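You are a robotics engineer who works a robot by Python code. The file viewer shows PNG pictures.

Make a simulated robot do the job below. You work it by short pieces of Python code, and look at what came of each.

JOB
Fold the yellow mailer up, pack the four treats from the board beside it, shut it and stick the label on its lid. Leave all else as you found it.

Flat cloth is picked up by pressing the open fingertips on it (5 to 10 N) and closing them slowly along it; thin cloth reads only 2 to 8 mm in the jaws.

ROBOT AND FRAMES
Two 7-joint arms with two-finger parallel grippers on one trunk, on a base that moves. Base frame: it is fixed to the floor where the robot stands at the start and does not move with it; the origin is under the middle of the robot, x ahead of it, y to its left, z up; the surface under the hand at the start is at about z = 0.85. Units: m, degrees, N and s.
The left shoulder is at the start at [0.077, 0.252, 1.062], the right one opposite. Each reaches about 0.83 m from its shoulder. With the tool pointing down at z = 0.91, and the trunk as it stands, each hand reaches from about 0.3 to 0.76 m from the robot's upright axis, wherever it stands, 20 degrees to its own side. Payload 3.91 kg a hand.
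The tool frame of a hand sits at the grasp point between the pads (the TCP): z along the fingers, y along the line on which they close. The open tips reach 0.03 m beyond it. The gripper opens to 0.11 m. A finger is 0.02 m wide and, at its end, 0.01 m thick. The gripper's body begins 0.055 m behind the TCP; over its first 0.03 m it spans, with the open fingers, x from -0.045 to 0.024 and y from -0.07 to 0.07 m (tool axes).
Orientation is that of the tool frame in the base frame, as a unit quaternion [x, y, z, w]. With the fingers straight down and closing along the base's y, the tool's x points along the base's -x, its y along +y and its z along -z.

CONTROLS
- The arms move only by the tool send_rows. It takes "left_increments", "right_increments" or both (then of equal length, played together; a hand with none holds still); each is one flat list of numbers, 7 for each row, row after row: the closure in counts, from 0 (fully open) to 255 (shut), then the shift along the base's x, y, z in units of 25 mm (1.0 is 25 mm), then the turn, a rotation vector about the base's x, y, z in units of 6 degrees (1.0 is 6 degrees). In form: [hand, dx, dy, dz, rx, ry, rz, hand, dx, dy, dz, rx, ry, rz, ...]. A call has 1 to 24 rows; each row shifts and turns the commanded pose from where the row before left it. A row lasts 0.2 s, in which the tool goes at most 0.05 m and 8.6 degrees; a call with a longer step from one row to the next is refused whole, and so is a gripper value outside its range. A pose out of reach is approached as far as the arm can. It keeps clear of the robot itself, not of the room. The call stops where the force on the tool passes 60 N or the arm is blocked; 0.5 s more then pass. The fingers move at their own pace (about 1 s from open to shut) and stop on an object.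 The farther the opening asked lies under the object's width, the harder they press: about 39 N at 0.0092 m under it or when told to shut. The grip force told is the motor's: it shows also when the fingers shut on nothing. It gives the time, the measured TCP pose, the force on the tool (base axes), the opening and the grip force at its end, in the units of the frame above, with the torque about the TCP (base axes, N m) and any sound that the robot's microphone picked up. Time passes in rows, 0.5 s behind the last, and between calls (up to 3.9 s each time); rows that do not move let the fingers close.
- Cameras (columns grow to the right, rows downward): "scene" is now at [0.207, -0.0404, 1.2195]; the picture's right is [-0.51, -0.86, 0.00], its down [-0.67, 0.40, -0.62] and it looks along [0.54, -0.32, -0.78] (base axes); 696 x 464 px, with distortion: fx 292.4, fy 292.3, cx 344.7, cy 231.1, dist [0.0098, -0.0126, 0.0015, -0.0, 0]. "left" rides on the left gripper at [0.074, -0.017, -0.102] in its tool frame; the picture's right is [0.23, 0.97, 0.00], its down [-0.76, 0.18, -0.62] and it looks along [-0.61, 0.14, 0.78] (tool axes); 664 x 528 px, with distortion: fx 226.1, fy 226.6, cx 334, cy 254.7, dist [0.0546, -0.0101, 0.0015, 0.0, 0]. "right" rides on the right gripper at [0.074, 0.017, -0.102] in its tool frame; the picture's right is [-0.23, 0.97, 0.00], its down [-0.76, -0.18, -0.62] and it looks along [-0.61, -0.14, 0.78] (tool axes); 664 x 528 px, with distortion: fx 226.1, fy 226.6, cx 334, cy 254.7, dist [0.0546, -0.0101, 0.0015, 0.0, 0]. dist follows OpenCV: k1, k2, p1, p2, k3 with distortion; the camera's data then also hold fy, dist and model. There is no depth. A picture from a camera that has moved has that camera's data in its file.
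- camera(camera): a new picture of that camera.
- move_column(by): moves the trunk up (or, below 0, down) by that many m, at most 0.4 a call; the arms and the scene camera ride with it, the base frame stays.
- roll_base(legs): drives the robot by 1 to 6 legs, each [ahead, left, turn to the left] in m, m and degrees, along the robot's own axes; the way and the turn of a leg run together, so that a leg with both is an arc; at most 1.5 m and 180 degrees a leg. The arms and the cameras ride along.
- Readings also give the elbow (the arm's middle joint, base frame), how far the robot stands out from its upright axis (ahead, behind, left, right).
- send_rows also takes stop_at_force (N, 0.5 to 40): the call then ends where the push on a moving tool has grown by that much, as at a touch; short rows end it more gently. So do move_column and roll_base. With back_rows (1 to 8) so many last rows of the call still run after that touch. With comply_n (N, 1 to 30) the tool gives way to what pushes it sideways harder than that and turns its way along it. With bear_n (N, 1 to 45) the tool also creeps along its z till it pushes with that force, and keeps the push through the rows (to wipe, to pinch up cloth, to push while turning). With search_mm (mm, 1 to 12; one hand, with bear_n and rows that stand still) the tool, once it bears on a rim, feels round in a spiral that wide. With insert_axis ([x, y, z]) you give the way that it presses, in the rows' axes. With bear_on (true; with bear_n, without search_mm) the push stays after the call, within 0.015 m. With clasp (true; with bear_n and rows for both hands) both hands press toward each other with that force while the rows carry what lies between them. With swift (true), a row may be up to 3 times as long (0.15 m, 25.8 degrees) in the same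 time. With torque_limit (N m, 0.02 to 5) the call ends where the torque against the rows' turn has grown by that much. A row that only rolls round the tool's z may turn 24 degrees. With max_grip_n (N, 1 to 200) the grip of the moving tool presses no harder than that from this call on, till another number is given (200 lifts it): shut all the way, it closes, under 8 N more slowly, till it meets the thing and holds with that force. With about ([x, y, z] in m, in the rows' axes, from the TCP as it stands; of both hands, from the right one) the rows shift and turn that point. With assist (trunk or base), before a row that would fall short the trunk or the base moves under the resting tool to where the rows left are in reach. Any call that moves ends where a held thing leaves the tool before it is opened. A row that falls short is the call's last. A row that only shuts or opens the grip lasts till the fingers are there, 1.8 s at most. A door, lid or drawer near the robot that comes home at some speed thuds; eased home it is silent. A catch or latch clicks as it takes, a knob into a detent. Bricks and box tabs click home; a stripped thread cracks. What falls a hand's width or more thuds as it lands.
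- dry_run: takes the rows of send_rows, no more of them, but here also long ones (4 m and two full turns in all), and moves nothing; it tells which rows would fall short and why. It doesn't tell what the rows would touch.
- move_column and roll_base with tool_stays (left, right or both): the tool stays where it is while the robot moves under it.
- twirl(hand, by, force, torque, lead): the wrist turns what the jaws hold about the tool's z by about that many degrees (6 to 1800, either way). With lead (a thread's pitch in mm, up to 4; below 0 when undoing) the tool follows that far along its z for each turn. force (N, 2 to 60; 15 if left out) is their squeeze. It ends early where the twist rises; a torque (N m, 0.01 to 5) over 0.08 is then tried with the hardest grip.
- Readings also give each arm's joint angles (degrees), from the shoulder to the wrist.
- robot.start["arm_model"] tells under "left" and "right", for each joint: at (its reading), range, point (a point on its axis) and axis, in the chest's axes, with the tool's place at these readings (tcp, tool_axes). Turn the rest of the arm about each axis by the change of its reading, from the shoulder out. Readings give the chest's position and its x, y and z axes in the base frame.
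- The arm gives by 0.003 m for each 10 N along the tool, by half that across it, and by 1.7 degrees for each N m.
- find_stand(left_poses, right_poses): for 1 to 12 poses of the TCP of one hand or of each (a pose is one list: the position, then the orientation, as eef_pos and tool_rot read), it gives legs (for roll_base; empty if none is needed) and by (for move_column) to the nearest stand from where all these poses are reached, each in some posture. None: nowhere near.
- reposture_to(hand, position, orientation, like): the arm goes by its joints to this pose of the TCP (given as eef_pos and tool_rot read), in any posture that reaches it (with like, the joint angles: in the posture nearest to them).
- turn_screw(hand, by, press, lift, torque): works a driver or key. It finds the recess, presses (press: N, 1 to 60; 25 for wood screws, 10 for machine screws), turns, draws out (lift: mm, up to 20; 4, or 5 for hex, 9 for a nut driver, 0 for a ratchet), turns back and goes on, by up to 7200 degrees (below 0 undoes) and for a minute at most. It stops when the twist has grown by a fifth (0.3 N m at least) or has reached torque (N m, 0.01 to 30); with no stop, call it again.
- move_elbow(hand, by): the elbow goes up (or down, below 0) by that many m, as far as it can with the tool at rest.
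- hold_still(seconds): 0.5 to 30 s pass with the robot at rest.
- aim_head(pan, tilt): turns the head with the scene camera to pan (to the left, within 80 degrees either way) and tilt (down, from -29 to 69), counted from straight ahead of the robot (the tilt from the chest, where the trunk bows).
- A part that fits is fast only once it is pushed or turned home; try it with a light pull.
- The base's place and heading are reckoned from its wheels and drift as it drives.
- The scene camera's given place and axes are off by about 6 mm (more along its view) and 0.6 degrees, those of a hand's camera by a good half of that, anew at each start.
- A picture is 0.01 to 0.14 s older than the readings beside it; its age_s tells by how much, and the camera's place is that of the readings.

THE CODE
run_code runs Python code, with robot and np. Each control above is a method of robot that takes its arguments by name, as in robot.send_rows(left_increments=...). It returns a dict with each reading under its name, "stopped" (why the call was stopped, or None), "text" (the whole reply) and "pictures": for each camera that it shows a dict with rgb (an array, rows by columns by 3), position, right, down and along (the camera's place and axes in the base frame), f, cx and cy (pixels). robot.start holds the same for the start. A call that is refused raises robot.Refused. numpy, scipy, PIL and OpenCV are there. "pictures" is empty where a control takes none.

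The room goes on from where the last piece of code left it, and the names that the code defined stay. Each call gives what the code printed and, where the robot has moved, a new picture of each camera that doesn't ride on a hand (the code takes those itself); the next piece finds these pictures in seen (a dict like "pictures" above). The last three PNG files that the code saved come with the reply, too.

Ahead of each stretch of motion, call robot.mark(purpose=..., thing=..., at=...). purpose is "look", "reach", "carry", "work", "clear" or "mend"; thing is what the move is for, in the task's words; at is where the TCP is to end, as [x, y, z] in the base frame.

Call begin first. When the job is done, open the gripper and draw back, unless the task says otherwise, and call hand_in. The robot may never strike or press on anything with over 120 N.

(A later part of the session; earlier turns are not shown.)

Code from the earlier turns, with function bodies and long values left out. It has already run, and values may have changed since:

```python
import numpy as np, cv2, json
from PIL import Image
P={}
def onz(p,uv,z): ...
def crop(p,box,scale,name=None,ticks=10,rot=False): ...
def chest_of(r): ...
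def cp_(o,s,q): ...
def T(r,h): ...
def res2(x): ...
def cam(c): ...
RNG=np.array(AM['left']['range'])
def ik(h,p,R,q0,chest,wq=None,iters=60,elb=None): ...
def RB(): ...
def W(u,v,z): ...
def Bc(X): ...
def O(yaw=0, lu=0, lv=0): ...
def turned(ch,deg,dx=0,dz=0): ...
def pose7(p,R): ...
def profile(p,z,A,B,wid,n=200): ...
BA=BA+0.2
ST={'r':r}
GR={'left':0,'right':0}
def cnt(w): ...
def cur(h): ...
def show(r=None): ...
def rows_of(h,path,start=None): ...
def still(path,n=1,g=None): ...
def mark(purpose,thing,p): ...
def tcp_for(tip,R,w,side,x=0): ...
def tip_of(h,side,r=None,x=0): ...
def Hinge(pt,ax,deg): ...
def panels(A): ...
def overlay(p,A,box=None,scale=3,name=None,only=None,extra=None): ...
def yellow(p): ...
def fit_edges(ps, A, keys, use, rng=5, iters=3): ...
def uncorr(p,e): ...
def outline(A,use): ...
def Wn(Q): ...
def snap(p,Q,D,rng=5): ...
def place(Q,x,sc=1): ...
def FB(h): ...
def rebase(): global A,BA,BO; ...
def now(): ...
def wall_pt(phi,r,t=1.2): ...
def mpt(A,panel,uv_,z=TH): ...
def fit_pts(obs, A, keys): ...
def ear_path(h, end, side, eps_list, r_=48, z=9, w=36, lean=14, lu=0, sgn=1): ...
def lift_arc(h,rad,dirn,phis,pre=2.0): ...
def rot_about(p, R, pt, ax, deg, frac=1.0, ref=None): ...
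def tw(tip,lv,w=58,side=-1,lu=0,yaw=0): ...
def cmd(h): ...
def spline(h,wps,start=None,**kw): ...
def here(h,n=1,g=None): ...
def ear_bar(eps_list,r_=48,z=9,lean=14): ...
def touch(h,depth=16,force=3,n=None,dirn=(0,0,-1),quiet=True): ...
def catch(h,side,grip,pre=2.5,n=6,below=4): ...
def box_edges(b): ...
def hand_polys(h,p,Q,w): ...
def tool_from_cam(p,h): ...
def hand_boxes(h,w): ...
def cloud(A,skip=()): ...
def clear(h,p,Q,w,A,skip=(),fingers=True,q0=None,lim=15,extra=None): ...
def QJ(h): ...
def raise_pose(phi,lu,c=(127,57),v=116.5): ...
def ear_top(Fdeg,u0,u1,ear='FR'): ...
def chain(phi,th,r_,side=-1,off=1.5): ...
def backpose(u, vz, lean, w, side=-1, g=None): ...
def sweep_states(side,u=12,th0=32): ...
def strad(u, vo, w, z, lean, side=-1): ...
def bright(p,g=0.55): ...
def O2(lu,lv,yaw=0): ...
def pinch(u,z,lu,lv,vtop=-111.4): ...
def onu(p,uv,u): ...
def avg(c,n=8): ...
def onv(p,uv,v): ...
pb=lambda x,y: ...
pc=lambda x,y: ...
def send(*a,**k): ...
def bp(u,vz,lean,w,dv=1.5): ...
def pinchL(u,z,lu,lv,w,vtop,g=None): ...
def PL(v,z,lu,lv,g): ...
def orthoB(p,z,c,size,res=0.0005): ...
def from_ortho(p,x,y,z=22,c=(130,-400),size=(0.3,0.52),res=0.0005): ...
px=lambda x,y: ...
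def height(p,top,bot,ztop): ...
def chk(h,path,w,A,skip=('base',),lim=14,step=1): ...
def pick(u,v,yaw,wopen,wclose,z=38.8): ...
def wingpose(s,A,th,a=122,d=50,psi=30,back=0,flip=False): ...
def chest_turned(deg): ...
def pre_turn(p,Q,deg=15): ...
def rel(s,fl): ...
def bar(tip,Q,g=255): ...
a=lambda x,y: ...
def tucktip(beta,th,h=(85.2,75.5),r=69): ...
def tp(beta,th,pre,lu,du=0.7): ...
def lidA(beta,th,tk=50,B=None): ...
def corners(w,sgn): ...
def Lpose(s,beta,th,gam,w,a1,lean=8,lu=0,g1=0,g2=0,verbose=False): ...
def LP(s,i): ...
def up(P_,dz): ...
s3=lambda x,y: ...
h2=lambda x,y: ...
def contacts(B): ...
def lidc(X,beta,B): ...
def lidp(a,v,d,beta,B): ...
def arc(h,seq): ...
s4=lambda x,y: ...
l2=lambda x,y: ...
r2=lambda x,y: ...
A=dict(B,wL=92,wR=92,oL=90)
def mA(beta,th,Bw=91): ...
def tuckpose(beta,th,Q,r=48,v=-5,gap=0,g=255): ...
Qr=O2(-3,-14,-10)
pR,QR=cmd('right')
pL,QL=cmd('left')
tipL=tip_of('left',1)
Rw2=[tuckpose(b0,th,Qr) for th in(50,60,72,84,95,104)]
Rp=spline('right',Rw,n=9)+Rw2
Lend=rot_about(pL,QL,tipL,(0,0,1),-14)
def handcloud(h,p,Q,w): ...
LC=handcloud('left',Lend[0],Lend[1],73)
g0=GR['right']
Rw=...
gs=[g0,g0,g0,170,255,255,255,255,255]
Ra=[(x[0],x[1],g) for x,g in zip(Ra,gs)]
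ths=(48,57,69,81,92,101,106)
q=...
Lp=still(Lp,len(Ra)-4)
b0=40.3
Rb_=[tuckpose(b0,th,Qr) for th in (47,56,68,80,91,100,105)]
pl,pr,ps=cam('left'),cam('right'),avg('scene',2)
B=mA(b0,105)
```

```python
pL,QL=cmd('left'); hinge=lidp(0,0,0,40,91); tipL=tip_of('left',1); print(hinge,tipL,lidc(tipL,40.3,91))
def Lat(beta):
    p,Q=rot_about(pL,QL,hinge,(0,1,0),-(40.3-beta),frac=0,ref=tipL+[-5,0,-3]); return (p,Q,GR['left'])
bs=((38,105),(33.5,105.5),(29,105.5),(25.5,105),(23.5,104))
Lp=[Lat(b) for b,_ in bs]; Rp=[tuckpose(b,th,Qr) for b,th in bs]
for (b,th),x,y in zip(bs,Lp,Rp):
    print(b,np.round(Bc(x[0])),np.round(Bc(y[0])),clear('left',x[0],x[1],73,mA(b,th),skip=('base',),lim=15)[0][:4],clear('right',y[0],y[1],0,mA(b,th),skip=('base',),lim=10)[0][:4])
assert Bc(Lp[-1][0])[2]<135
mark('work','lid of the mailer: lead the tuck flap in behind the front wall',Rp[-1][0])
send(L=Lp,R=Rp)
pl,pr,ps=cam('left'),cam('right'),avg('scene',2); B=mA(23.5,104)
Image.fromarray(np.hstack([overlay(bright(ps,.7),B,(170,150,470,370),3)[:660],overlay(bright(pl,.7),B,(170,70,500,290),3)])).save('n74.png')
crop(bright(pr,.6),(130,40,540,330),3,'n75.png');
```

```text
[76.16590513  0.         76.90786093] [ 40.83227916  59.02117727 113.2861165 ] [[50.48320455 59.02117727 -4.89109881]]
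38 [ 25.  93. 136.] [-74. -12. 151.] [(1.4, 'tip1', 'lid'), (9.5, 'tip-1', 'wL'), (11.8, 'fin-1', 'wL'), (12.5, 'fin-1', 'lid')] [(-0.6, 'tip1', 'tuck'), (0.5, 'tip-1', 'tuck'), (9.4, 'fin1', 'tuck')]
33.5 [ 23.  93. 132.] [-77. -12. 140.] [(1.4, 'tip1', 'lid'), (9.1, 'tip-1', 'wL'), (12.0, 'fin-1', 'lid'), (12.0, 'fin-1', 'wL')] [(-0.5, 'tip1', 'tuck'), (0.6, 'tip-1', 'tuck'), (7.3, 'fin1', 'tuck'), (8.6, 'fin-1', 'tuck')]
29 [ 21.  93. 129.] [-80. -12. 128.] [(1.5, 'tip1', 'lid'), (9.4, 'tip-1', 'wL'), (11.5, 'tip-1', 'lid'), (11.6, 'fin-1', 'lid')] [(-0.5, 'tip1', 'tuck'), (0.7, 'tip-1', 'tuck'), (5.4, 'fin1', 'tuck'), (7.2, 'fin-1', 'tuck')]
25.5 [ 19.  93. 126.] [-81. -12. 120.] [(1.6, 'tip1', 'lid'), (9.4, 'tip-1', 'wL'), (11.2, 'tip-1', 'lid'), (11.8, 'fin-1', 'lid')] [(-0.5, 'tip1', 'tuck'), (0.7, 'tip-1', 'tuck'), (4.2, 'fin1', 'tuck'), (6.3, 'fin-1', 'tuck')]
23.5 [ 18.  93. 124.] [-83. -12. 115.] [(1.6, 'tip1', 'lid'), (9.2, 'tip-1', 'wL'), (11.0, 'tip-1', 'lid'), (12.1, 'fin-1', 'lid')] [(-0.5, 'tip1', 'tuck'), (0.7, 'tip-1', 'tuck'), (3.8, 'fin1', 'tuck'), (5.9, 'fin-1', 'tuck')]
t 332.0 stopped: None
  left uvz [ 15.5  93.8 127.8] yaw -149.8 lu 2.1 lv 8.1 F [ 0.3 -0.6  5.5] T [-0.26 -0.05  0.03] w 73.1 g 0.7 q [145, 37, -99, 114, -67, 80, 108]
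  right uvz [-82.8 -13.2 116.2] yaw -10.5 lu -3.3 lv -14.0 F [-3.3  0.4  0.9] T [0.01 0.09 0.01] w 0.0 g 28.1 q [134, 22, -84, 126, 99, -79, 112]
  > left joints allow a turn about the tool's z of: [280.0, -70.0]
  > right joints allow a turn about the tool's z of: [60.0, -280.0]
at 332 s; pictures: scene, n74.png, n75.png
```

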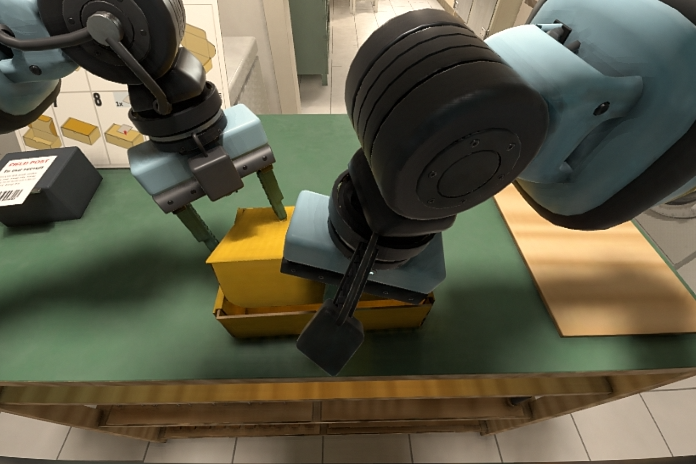

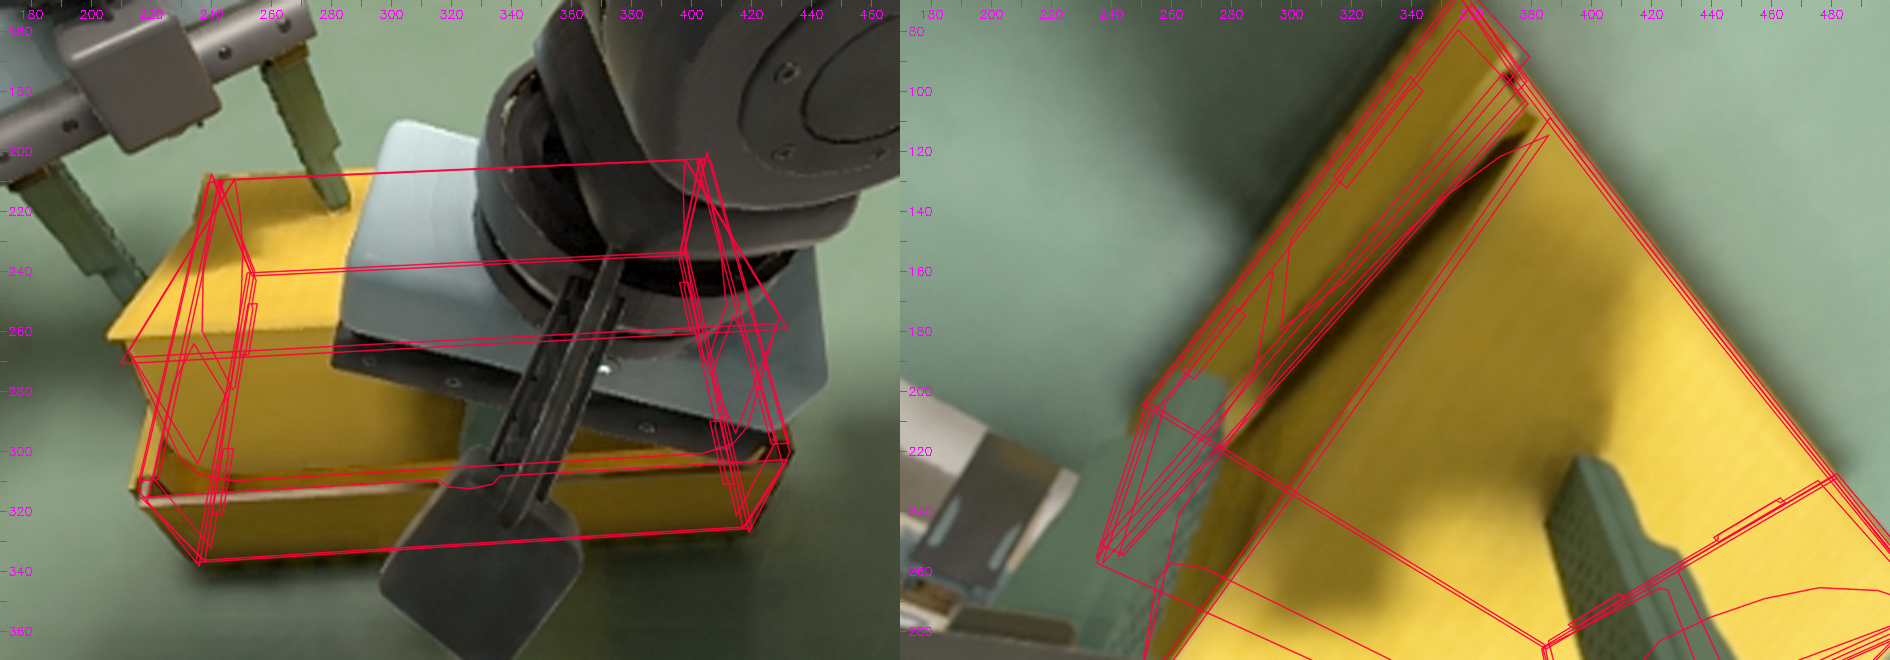

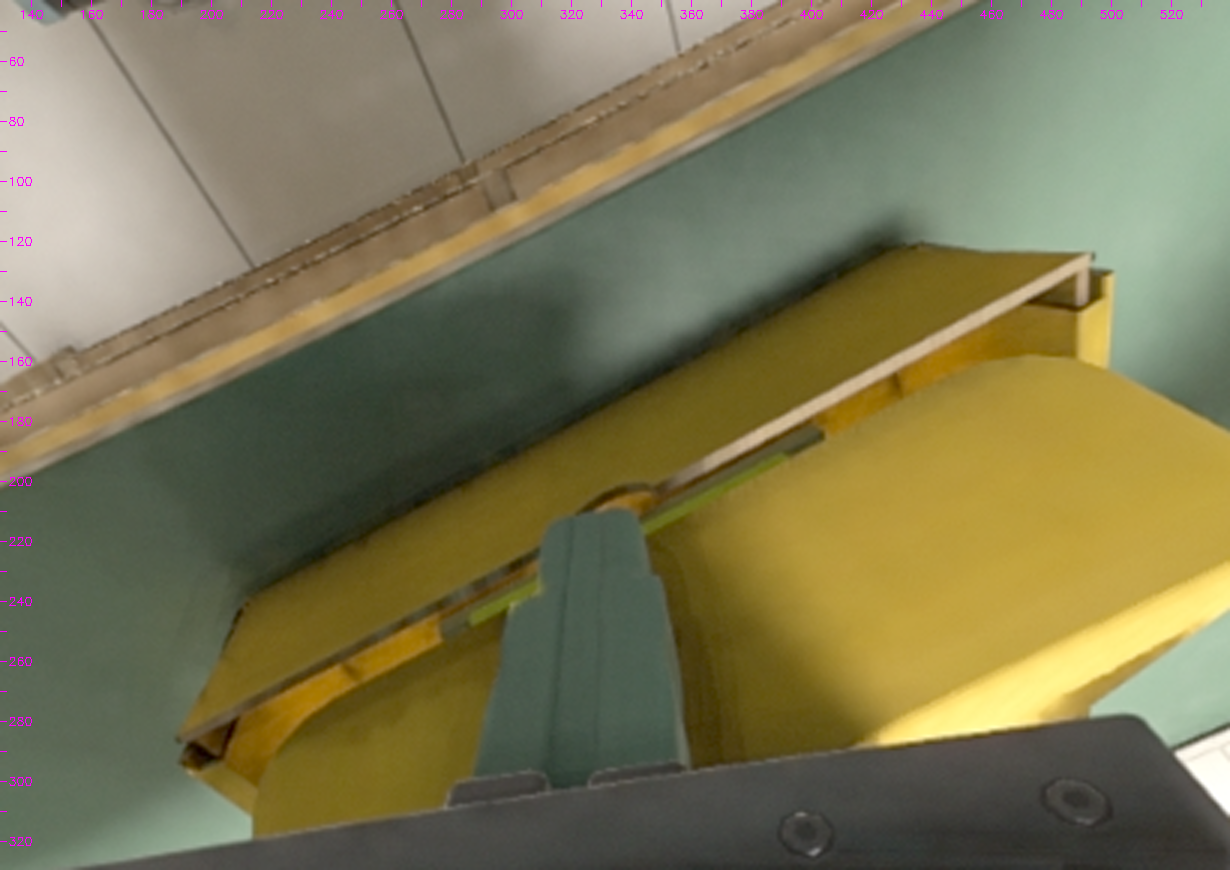

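```python
pR,QR=cmd('right'); d=lambda *a: RB()@np.array(a)/1000.
def Lat2(beta,rot):
    p,Q,g=Lat(beta); t=Bc(p+Q@np.array([0,0.0365,0.03])); p,Q=rot_about(p,Q,t,(0,0,1),-rot); return (p,Q,g)
Lp=[Lat2(b,r_) for b,r_ in((19.5,1),(15.5,3),(13,5),(11.5,7),(10.5,8),(10,8),(10,8),(10,8))]
Qp=O2(-3,-12,-10)
Rp=[(pR+d(0,0,-3.5),QR,255),(pR+d(-.5,0,-5.5),QR,255),(pR+d(-5,0,-3),QR,255),(pR+d(-13,0,10),QR,255),(pR+d(-13,-2,32),QR,255),(pR+d(-3,-5,45),Qp,255),(pR+d(12,-8,46),Qp,255),(pR+d(19,-9,40),Qp,255)]
for b,th,x,y in zip((23,21,17,15,14,14,14,14),(104,102,95,93,93,93,93,93),Lp,Rp):
    LC=handcloud('left',x[0],x[1],73)
    print(b,np.round(Bc(x[0])),np.round(Bc(y[0])),clear('left',x[0],x[1],73,mA(b,th),skip=('base','lid'),lim=12)[0][:3],clear('right',y[0],y[1],0,mA(b,th),skip=('base',),lim=14,extra={'LH':LC})[0][:4])
```

```text
23 [ 18.  94. 121.] [-83. -12. 111.] [(10.0, 'tip-1', 'oL'), (10.2, 'tip-1', 'sL'), (10.3, 'tip-1', 'wL')] [(-0.6, 'tip1', 'tuck'), (0.1, 'tip-1', 'tuck'), (2.6, 'tip-1', 'F'), (3.3, 'fin1', 'tuck')]
21 [ 18.  94. 117.] [-83. -12. 109.] [(6.9, 'tip-1', 'oL'), (7.1, 'tip-1', 'sL'), (9.7, 'tip-1', 'iL')] [(-1.7, 'tip1', 'tuck'), (-0.9, 'tip-1', 'tuck'), (0.7, 'tip-1', 'F'), (2.3, 'fin1', 'tuck')]
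17 [ 19.  95. 115.] [-88. -12. 112.] [(5.1, 'tip-1', 'oL'), (5.2, 'tip-1', 'sL'), (9.2, 'tip-1', 'iL')] [(-0.9, 'tip1', 'tuck'), (0.2, 'tip-1', 'tuck'), (3.3, 'tip-1', 'F'), (4.6, 'fin1', 'tuck')]
15 [ 20.  95. 114.] [-96. -12. 125.] [(4.4, 'tip-1', 'oL'), (4.5, 'tip-1', 'sL'), (9.7, 'tip-1', 'iL')] [(9.0, 'tip1', 'tuck'), (10.1, 'tip-1', 'tuck'), (13.3, 'tip1', 'lid')]
14 [ 20.  95. 113.] [-96. -14. 147.] [(4.3, 'tip-1', 'oL'), (4.4, 'tip-1', 'sL'), (10.0, 'tip-1', 'iL')] []
14 [ 20.  95. 112.] [-86. -17. 160.] [(3.9, 'tip-1', 'oL'), (4.0, 'tip-1', 'sL'), (9.8, 'tip-1', 'iL')] []
14 [ 20.  95. 112.] [-71. -20. 161.] [(3.9, 'tip-1', 'oL'), (4.0, 'tip-1', 'sL'), (9.8, 'tip-1', 'iL')] []
14 [ 20.  95. 112.] [-64. -21. 155.] [(3.9, 'tip-1', 'oL'), (4.0, 'tip-1', 'sL'), (9.8, 'tip-1', 'iL')] [(9.9, 'tip-1', 'lid'), (9.9, 'tip-1', 'tuck'), (12.0, 'tip1', 'lid'), (12.0, 'tip1', 'tuck')]
at 332 s; pictures: none, as the robot has not moved
```

```python
Rp[4]=up(Rp[4],3); Rp[5]=up(Rp[5],5); Rp[6]=up(Rp[6],5); Rp[7]=up(Rp[7],5)
mark('work','lid of the mailer: push it down with the tuck flap inside',Rp[-1][0])
send(L=Lp,R=Rp)
pl,pr,ps=cam('left'),cam('right'),avg('scene',2); B=mA(15,93)
Image.fromarray(np.hstack([overlay(bright(ps,.7),B,(170,150,470,370),3)[:660],overlay(bright(pl,.7),B,(170,70,500,290),3)])).save('n76.png')
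crop(bright(pr,.6),(130,40,540,330),3,'n77.png');
```

```text
t 334.0 stopped: None
  left uvz [ 16.7  95.3 116.9] yaw -158.1 lu 3.4 lv 7.8 F [-2.3 -0.5  6.7] T [-0.34 -0.   -0.04] w 73.1 g 0.3 q [144, 37, -100, 113, -67, 80, 99]
  right uvz [-63.4 -22.6 160.1] yaw -10.6 lu -3.2 lv -12.1 F [-0.3 -0.1  0. ] T [0.   0.02 0.  ] w 0.0 g 28.1 q [138, 22, -80, 120, 106, -85, 107]
  > left joints allow a turn about the tool's z of: [270.0, -80.0]
  > right joints allow a turn about the tool's z of: [80.0, -280.0]
at 334 s; pictures: scene, n76.png, n77.png
```

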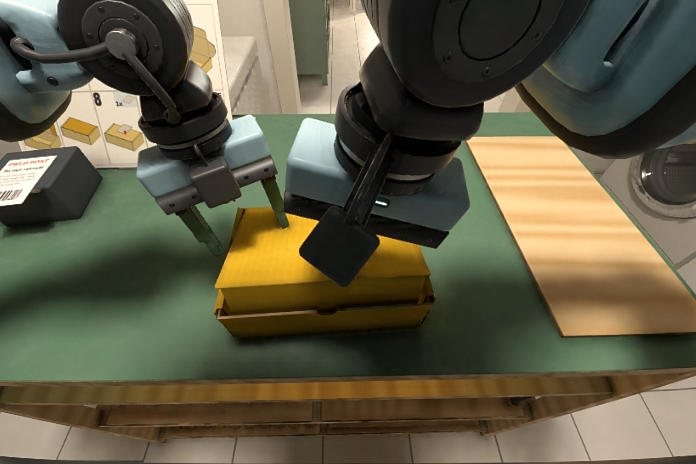

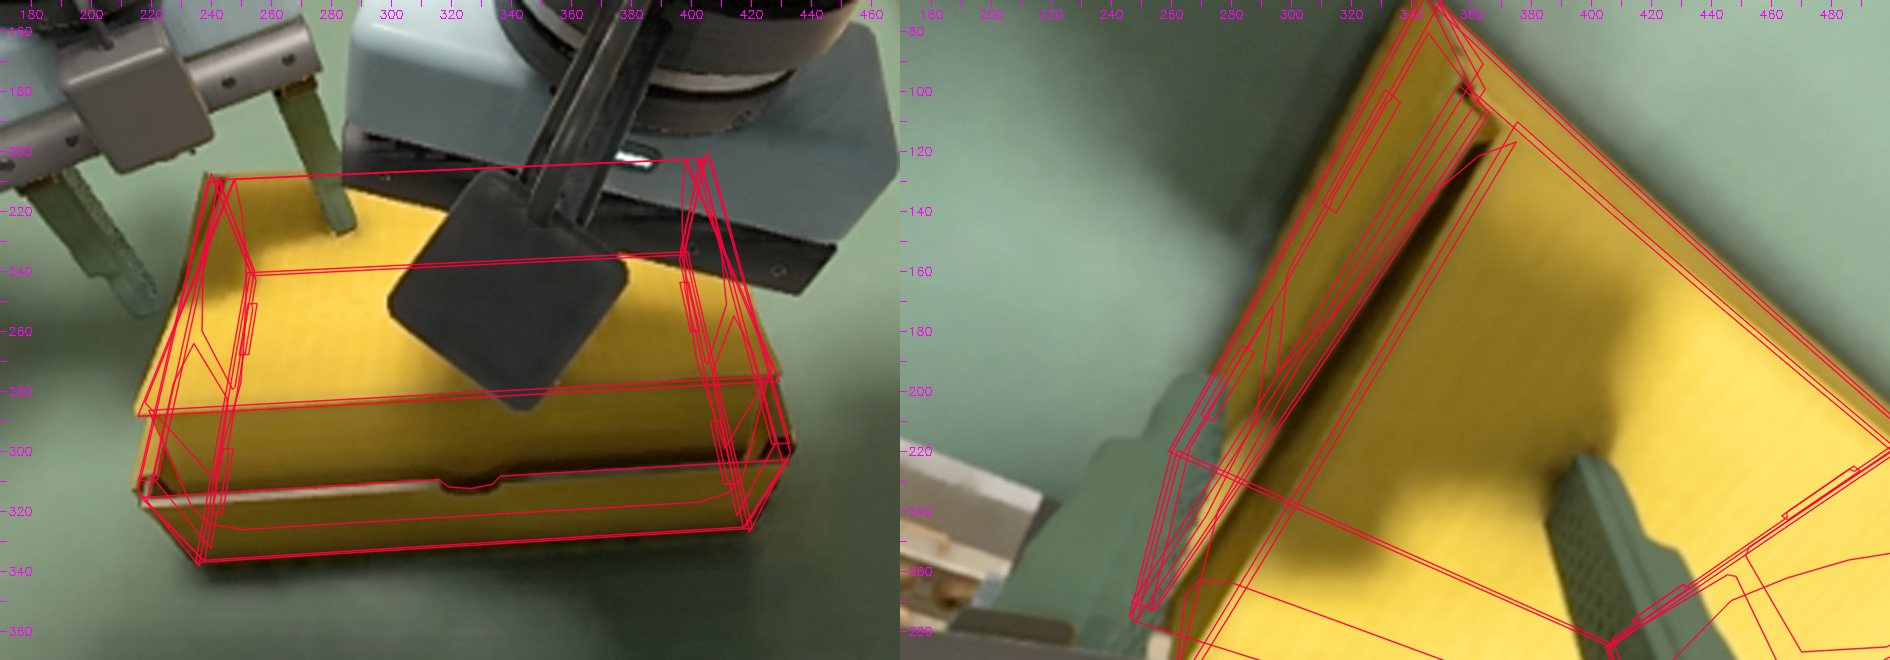

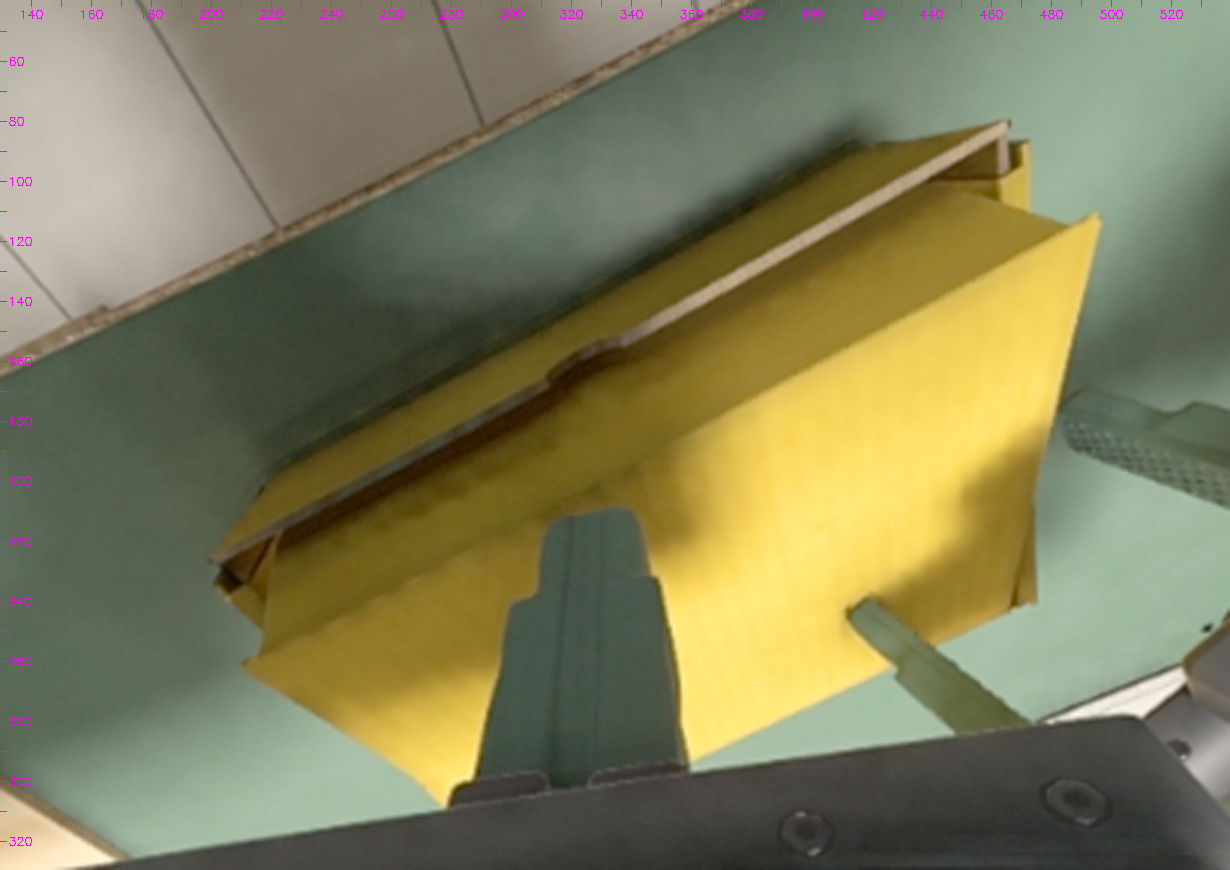

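```python
pL,QL=cmd('left')
Rp=[bar((-57,-15,z),Qp) for z in (120,)]+[bar((-57.5,-15,110),Qp),bar((-59,-15,99),Qp),bar((-60,-15,89),Qp),bar((-60.5,-15,83),Qp)]
Lp=[(pL+d(0,0,z),QL,GR['left']) for z in(0,0,2,12,26)]
mark('work','lid of the mailer: press it shut',bar((-60.5,-15,75),Qp)[0])
send(L=Lp,R=Rp,quiet=True); print(np.round(FB('right'),1),np.round(Bc(cur('right')[0]),1))
touch('right',depth=16,force=7,n=6); show()
pl,pr,ps=cam('left'),cam('right'),avg('scene',2); B=mA(0,90)
Image.fromarray(np.hstack([overlay(bright(ps,.7),B,(170,150,470,370),3)[:660],crop(bright(pl,.7),(170,70,500,290),3)])).save('n78.png')
crop(bright(pr,.6),(100,20,560,330),3,'n79.png');
```

```text
[ 1.5 -0.9  2.7] [-61.9 -22.5 113.8]
touch right [-62.6 -22.5 103.4] [-0.  -0.2  2. ] stopped in row 6 (
t 337.1 stopped: stopped in row 6 (right hand): the force on the tool changed by as much as was asked; the commanded pose now lies on the row's line, as far along as the tool got
  left uvz [ 18.5  96.3 139.2] yaw -157.8 lu 3.4 lv 7.1 F [-0.3  0.3  0.3] T [0.01 0.01 0.01] w 73.0 g 0.0 q [146, 37, -98, 112, -65, 83, 98]
  right uvz [-62.6 -22.5 103.4] yaw -10.7 lu -3.2 lv -12.1 F [-0.  -0.2  2. ] T [-0.01 -0.04  0.  ] w 0.0 g 28.3 q [133, 23, -86, 123, 98, -80, 108]
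  > right joints allow a turn about the tool's z of: [80.0, -280.0]
  > stopped in row 6 (right hand): the force on the tool changed by as much as was asked; the commanded pose now lies on the row's line, as far along as the tool got
at 337 s; pictures: scene, n78.png, n79.png
```

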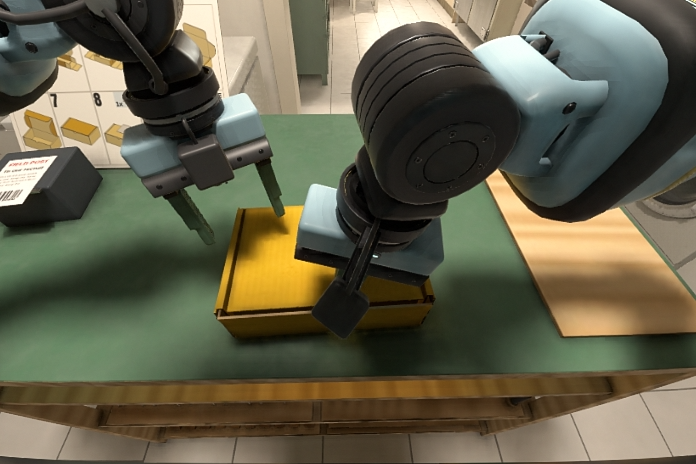

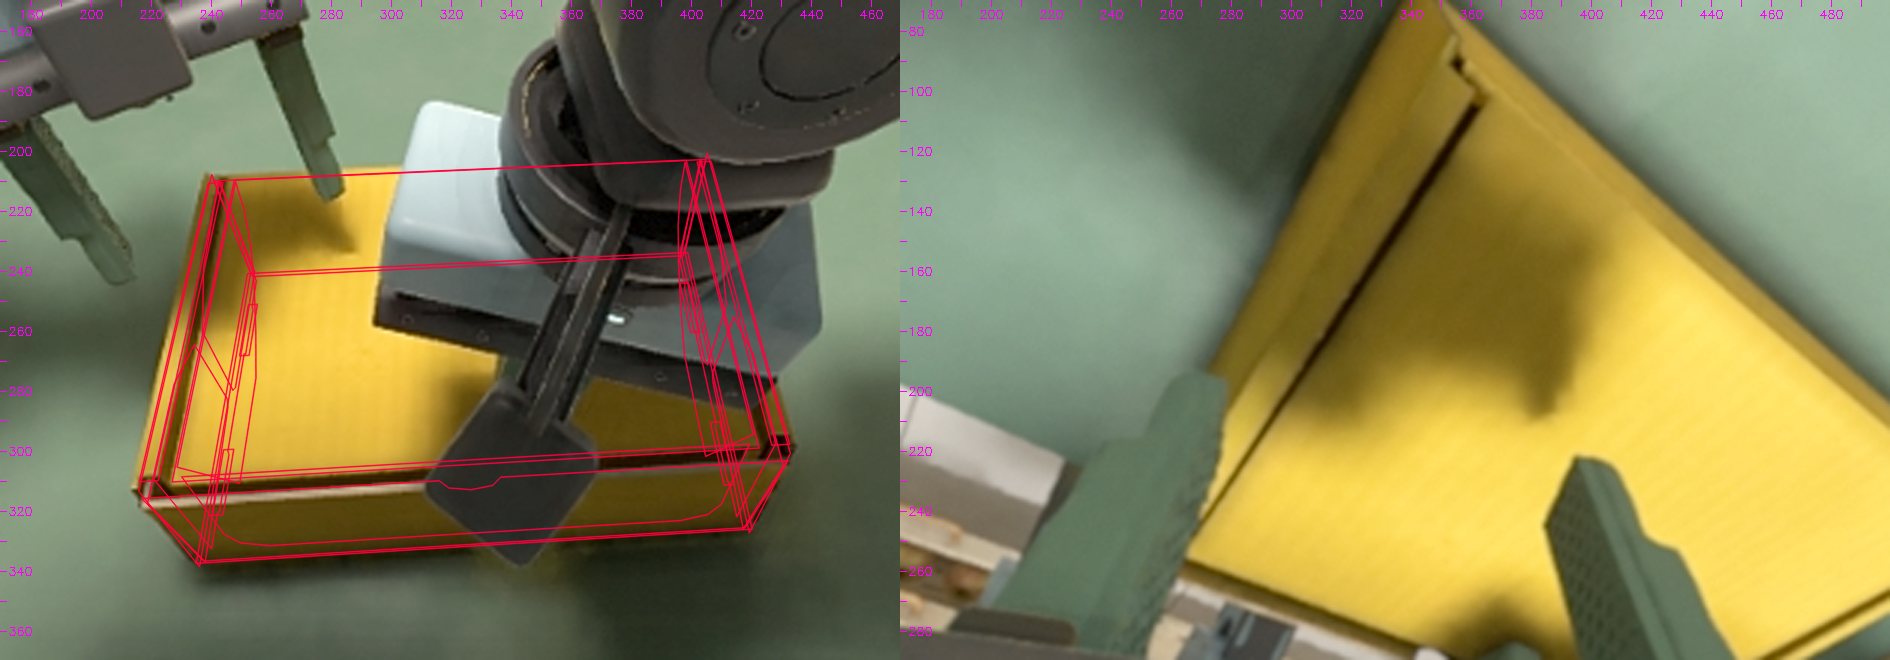

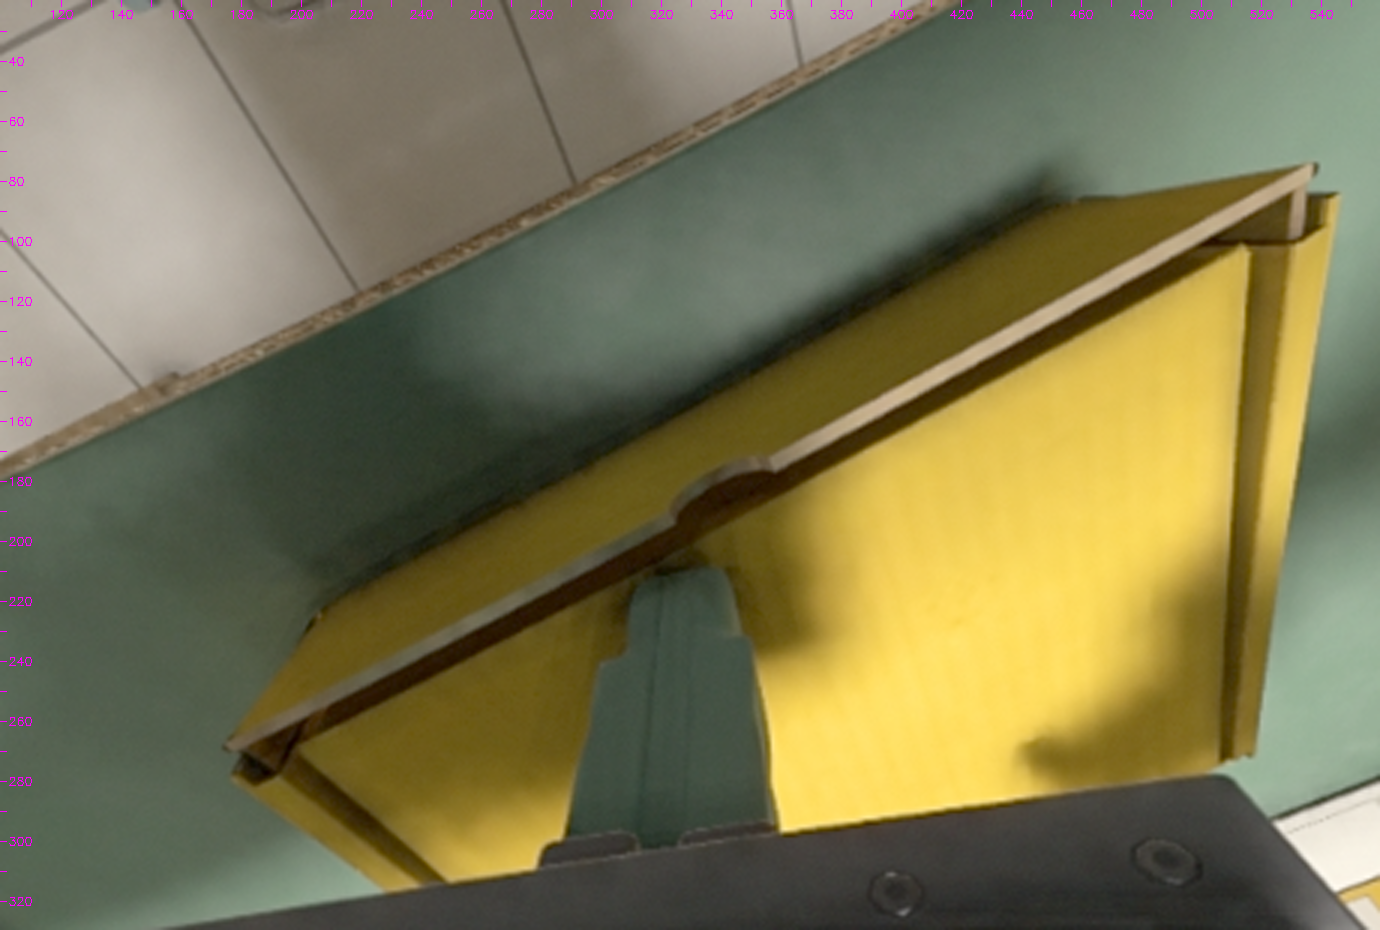

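```python
print(list(P.keys()))
ims=[P[k]['rgb'] for k in('s13','s1','l1')]
H=max(i.shape[0] for i in ims)
Image.fromarray(np.hstack([np.pad(i,((0,H-i.shape[0]),(0,0),(0,0))) for i in ims])).save('n80.png')
for k in('s13','s1','l1'): print(k,np.round(Bc(P[k]['position'])),np.round(np.array(P[k]['along'])@RB(),2))
```

```text
['scene', 'left', 'right', 'card', 's1', 'l1', 'r1', 'l2', 's2', 'r2', 'r3', 's3', 'l3', 's4', 's5', 'r5', 'l5', 's6', 'r7', 's7', 'r8', 's8', 'r9', 's9', 's10', 'r10', 'l9', 'cardfull', 'l8', 'l10', 'l11', 's11', 's12', 'r12', 's13', 's14', 'zscene', 'zleft', 'zright']
s13 [-220.   47.  375.] [ 0.62  0.13 -0.77]
s1 [-216.   -8.  370.] [ 0.64 -0.03 -0.77]
l1 [-73.  30. 297.] [ 0.62  0.1  -0.78]
at 337 s; pictures: none, as the robot has not moved
```

View n80.png

```text
The path n80.png is not an absolute path, it should start with `/`. Maybe you meant /n80.png?
```

```python
import os; print(os.getcwd())
for k in('card','cardfull'): print(k,type(P[k]), P[k]['rgb'].shape if isinstance(P[k],dict) else np.shape(P[k]))
Image.fromarray(np.hstack([np.pad(i,((0,H-i.shape[0]),(0,0),(0,0))) for i in ims])).save('n81.png')
c=P['cardfull']; Image.fromarray(c['rgb'] if isinstance(c,dict) else np.asarray(c)).save('n82.png')
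c=P['card']; Image.fromarray(c['rgb'] if isinstance(c,dict) else np.asarray(c)).save('n83.png')
```

```text
/workdir/runs/start0
card <class 'dict'> (464, 696, 3)
cardfull <class 'dict'> (464, 696, 3)
at 337 s; pictures: n82.png, n83.png
```

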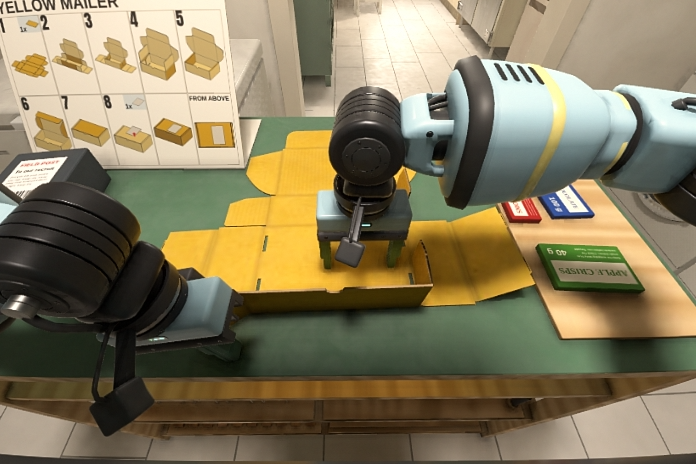

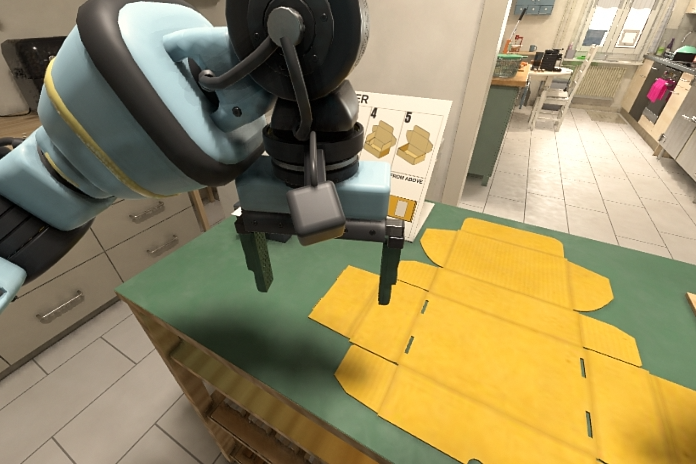

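```python
crop(P['cardfull'],(100,85,245,165),9,'n84.png')
Image.fromarray(np.hstack([crop(P['s13'],(0,110,220,260),4),crop(P['l1'],(0,100,220,250),4)])).save('n85.png')
Image.fromarray(np.hstack([np.pad(i,((0,H-i.shape[0]),(0,0),(0,0))) for i in ims[::2]])).save('n86.png')
```

```text
at 337 s; pictures: n84.png, n85.png, n86.png
```

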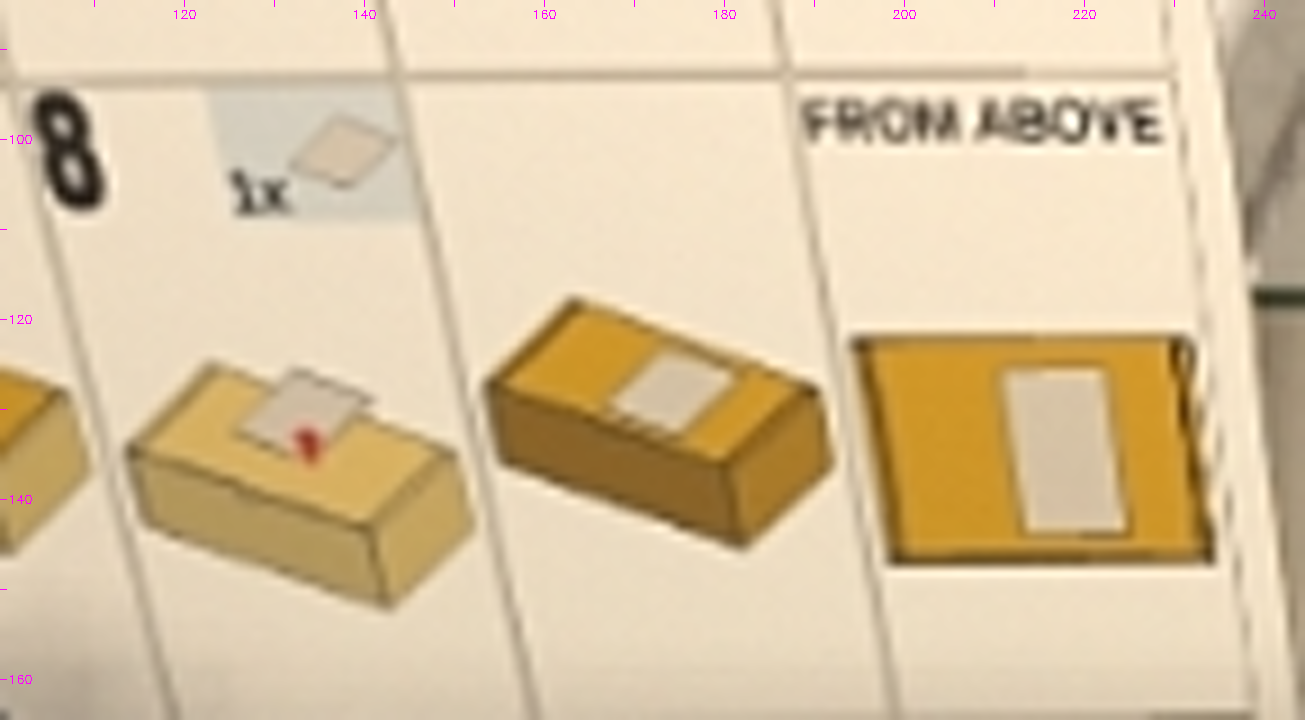

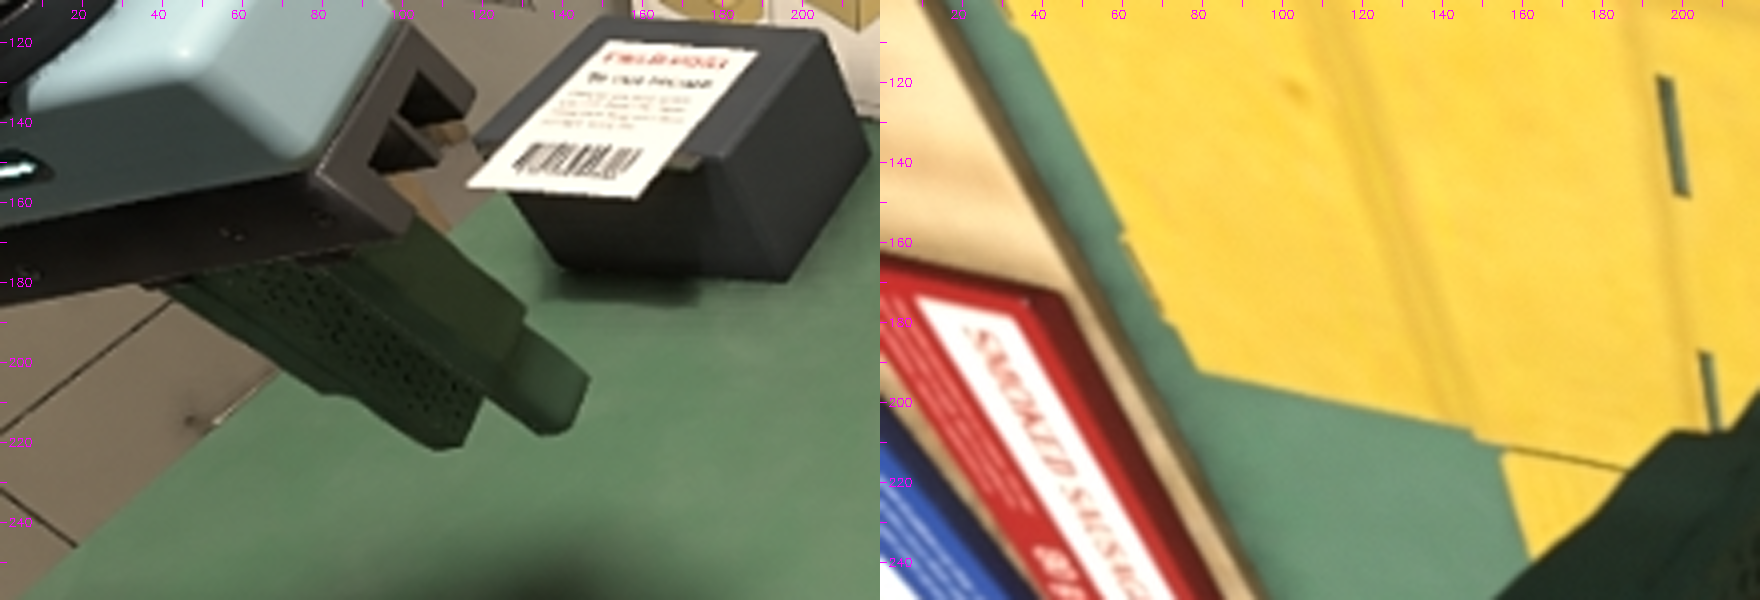

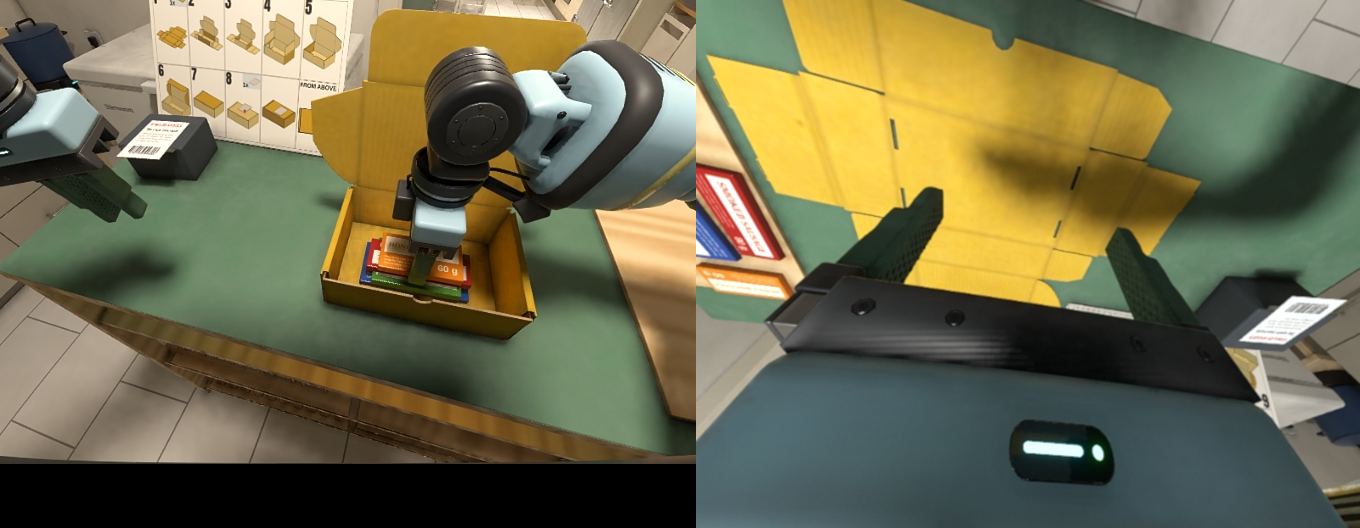

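```python
pl=avg('left',3); pr=avg('right',2); P['s20']=avg('scene',6)
Image.fromarray(cv2.resize(pl['rgb'],None,fx=2,fy=2,interpolation=cv2.INTER_CUBIC)).save('n87.png')
print([l for l in ST['r']['text'].split('\n') if l.startswith(('robot x','stands','chest','trunk','head'))])
print(RNG)
print([k for k in P if k[0] in 'lr'], )
for k in P:
    if k[0] in 'lr' or k[:2] in('zl','zr'):
        print(k,np.round(Bc(P[k]['position'])),np.round(np.array(P[k]['along'])@RB(),2))
```

```text
['trunk travel left (down, up): [-0.326, 0.188]', 'robot x, y, heading: [0.0338, -0.0033, -21.3]', 'stands out: [0.533, 0.311, 0.493, 0.413]', 'chest position: [0.0886, -0.0272, 1.0727]', 'chest axes: [[0.7887, -0.3067, -0.5328], [0.3625, 0.932, 0.0], [0.4966, -0.1931, 0.8462]]', 'head pan, tilt: [0.0, 49.9]']
[[ -66.  170.]
 [ -23.  147.]
 [-147.  147.]
 [   2.  144.]
 [-164.  164.]
 [-115.  115.]
 [-172.  172.]]
['left', 'right', 'l1', 'r1', 'l2', 'r2', 'r3', 'l3', 'r5', 'l5', 'r7', 'r8', 'r9', 'r10', 'l9', 'l8', 'l10', 'l11', 'r12']
left [-141.  149.  304.] [ 0.54  0.32 -0.78]
right [ -75. -208.  344.] [ 0.62  0.05 -0.78]
l1 [-73.  30. 297.] [ 0.62  0.1  -0.78]
r1 [-136. -324.  339.] [ 0.6  -0.17 -0.78]
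l2 [ -1.  16. 138.] [ 0.61  0.11 -0.78]
r2 [ -92. -169.  172.] [ 0.21  0.59 -0.78]
r3 [ -75. -169.  163.] [ 0.2   0.6  -0.78]
l3 [ -1.  18. 130.] [ 0.62  0.11 -0.77]
r5 [ -87. -144.  151.] [ 0.21  0.59 -0.78]
l5 [ -2.  18. 131.] [ 0.63  0.11 -0.77]
r7 [-112. -163.  181.] [ 0.3   0.6  -0.74]
r8 [ -33. -176.  117.] [ 0.16  0.77 -0.62]
r9 [-37. -87. 168.] [ 0.59 -0.23 -0.77]
r10 [ 67. -85. 151.] [ 0.61  0.19 -0.77]
l9 [-65.  88. 122.] [ 0.85  0.15 -0.51]
l8 [-101.   77.  135.] [ 0.61 -0.06 -0.79]
l10 [135.  92. 190.] [ 0.27  0.13 -0.95]
l11 [-66.  89. 121.] [ 0.85  0.16 -0.5 ]
r12 [ 132. -449.  210.] [ 0.18  0.59 -0.79]
zleft [114. 158. 295.] [-0.35 -0.62 -0.7 ]
zright [ 32. -38. 315.] [ 0.3  -0.43 -0.85]
at 337 s; pictures: n87.png
```

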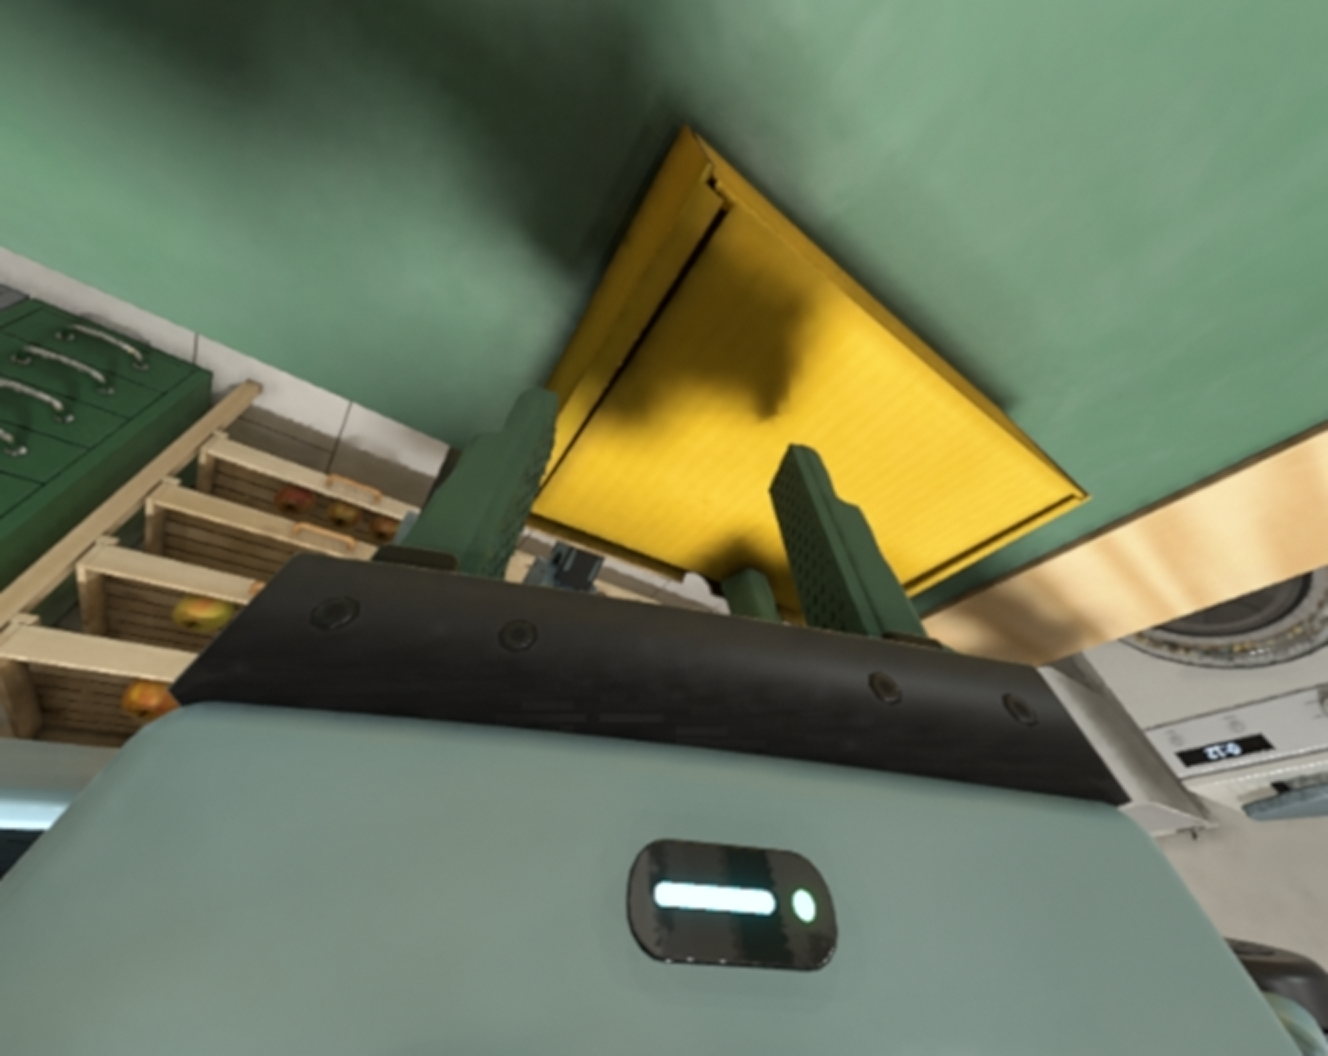

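```python
for px in[(258,385),(212,378),(30,297)]: print('foot',np.round(Bc(onz(pl,[h2(*px)],0)[0])))
for px in[(50,195),(0,255),(250,410)]: print('zl',np.round(Bc(onz(P['zleft'],[h2(*px)],0)[0])),np.round(Bc(onz(P['zleft'],[h2(*px)],0.1)[0])))
print('base',np.round(Bc([0.0338,-0.0033,0.85])), 'heading in box frame',-21.3-BA)
Image.fromarray(cv2.resize(P['zleft']['rgb'][60:330,0:300],None,fx=4,fy=4,interpolation=cv2.INTER_CUBIC)).save('n88.png')
crop(P['s20'],(0,130,120,240),9,'n89.png')
```

```text
foot [-954.  571. -850.]
foot [-989.  655. -850.]
foot [-961.  938. -850.]
zl [-950.  563. -850.] [-857.  527. -750.]
zl [-1161.   576.  -850.] [-1049.   540.  -750.]
zl [-1166.   133.  -850.] [-1055.   135.  -750.]
base [-431.    9.    0.] heading in box frame -3.4609881726213807
at 337 s; pictures: n88.png, n89.png
```

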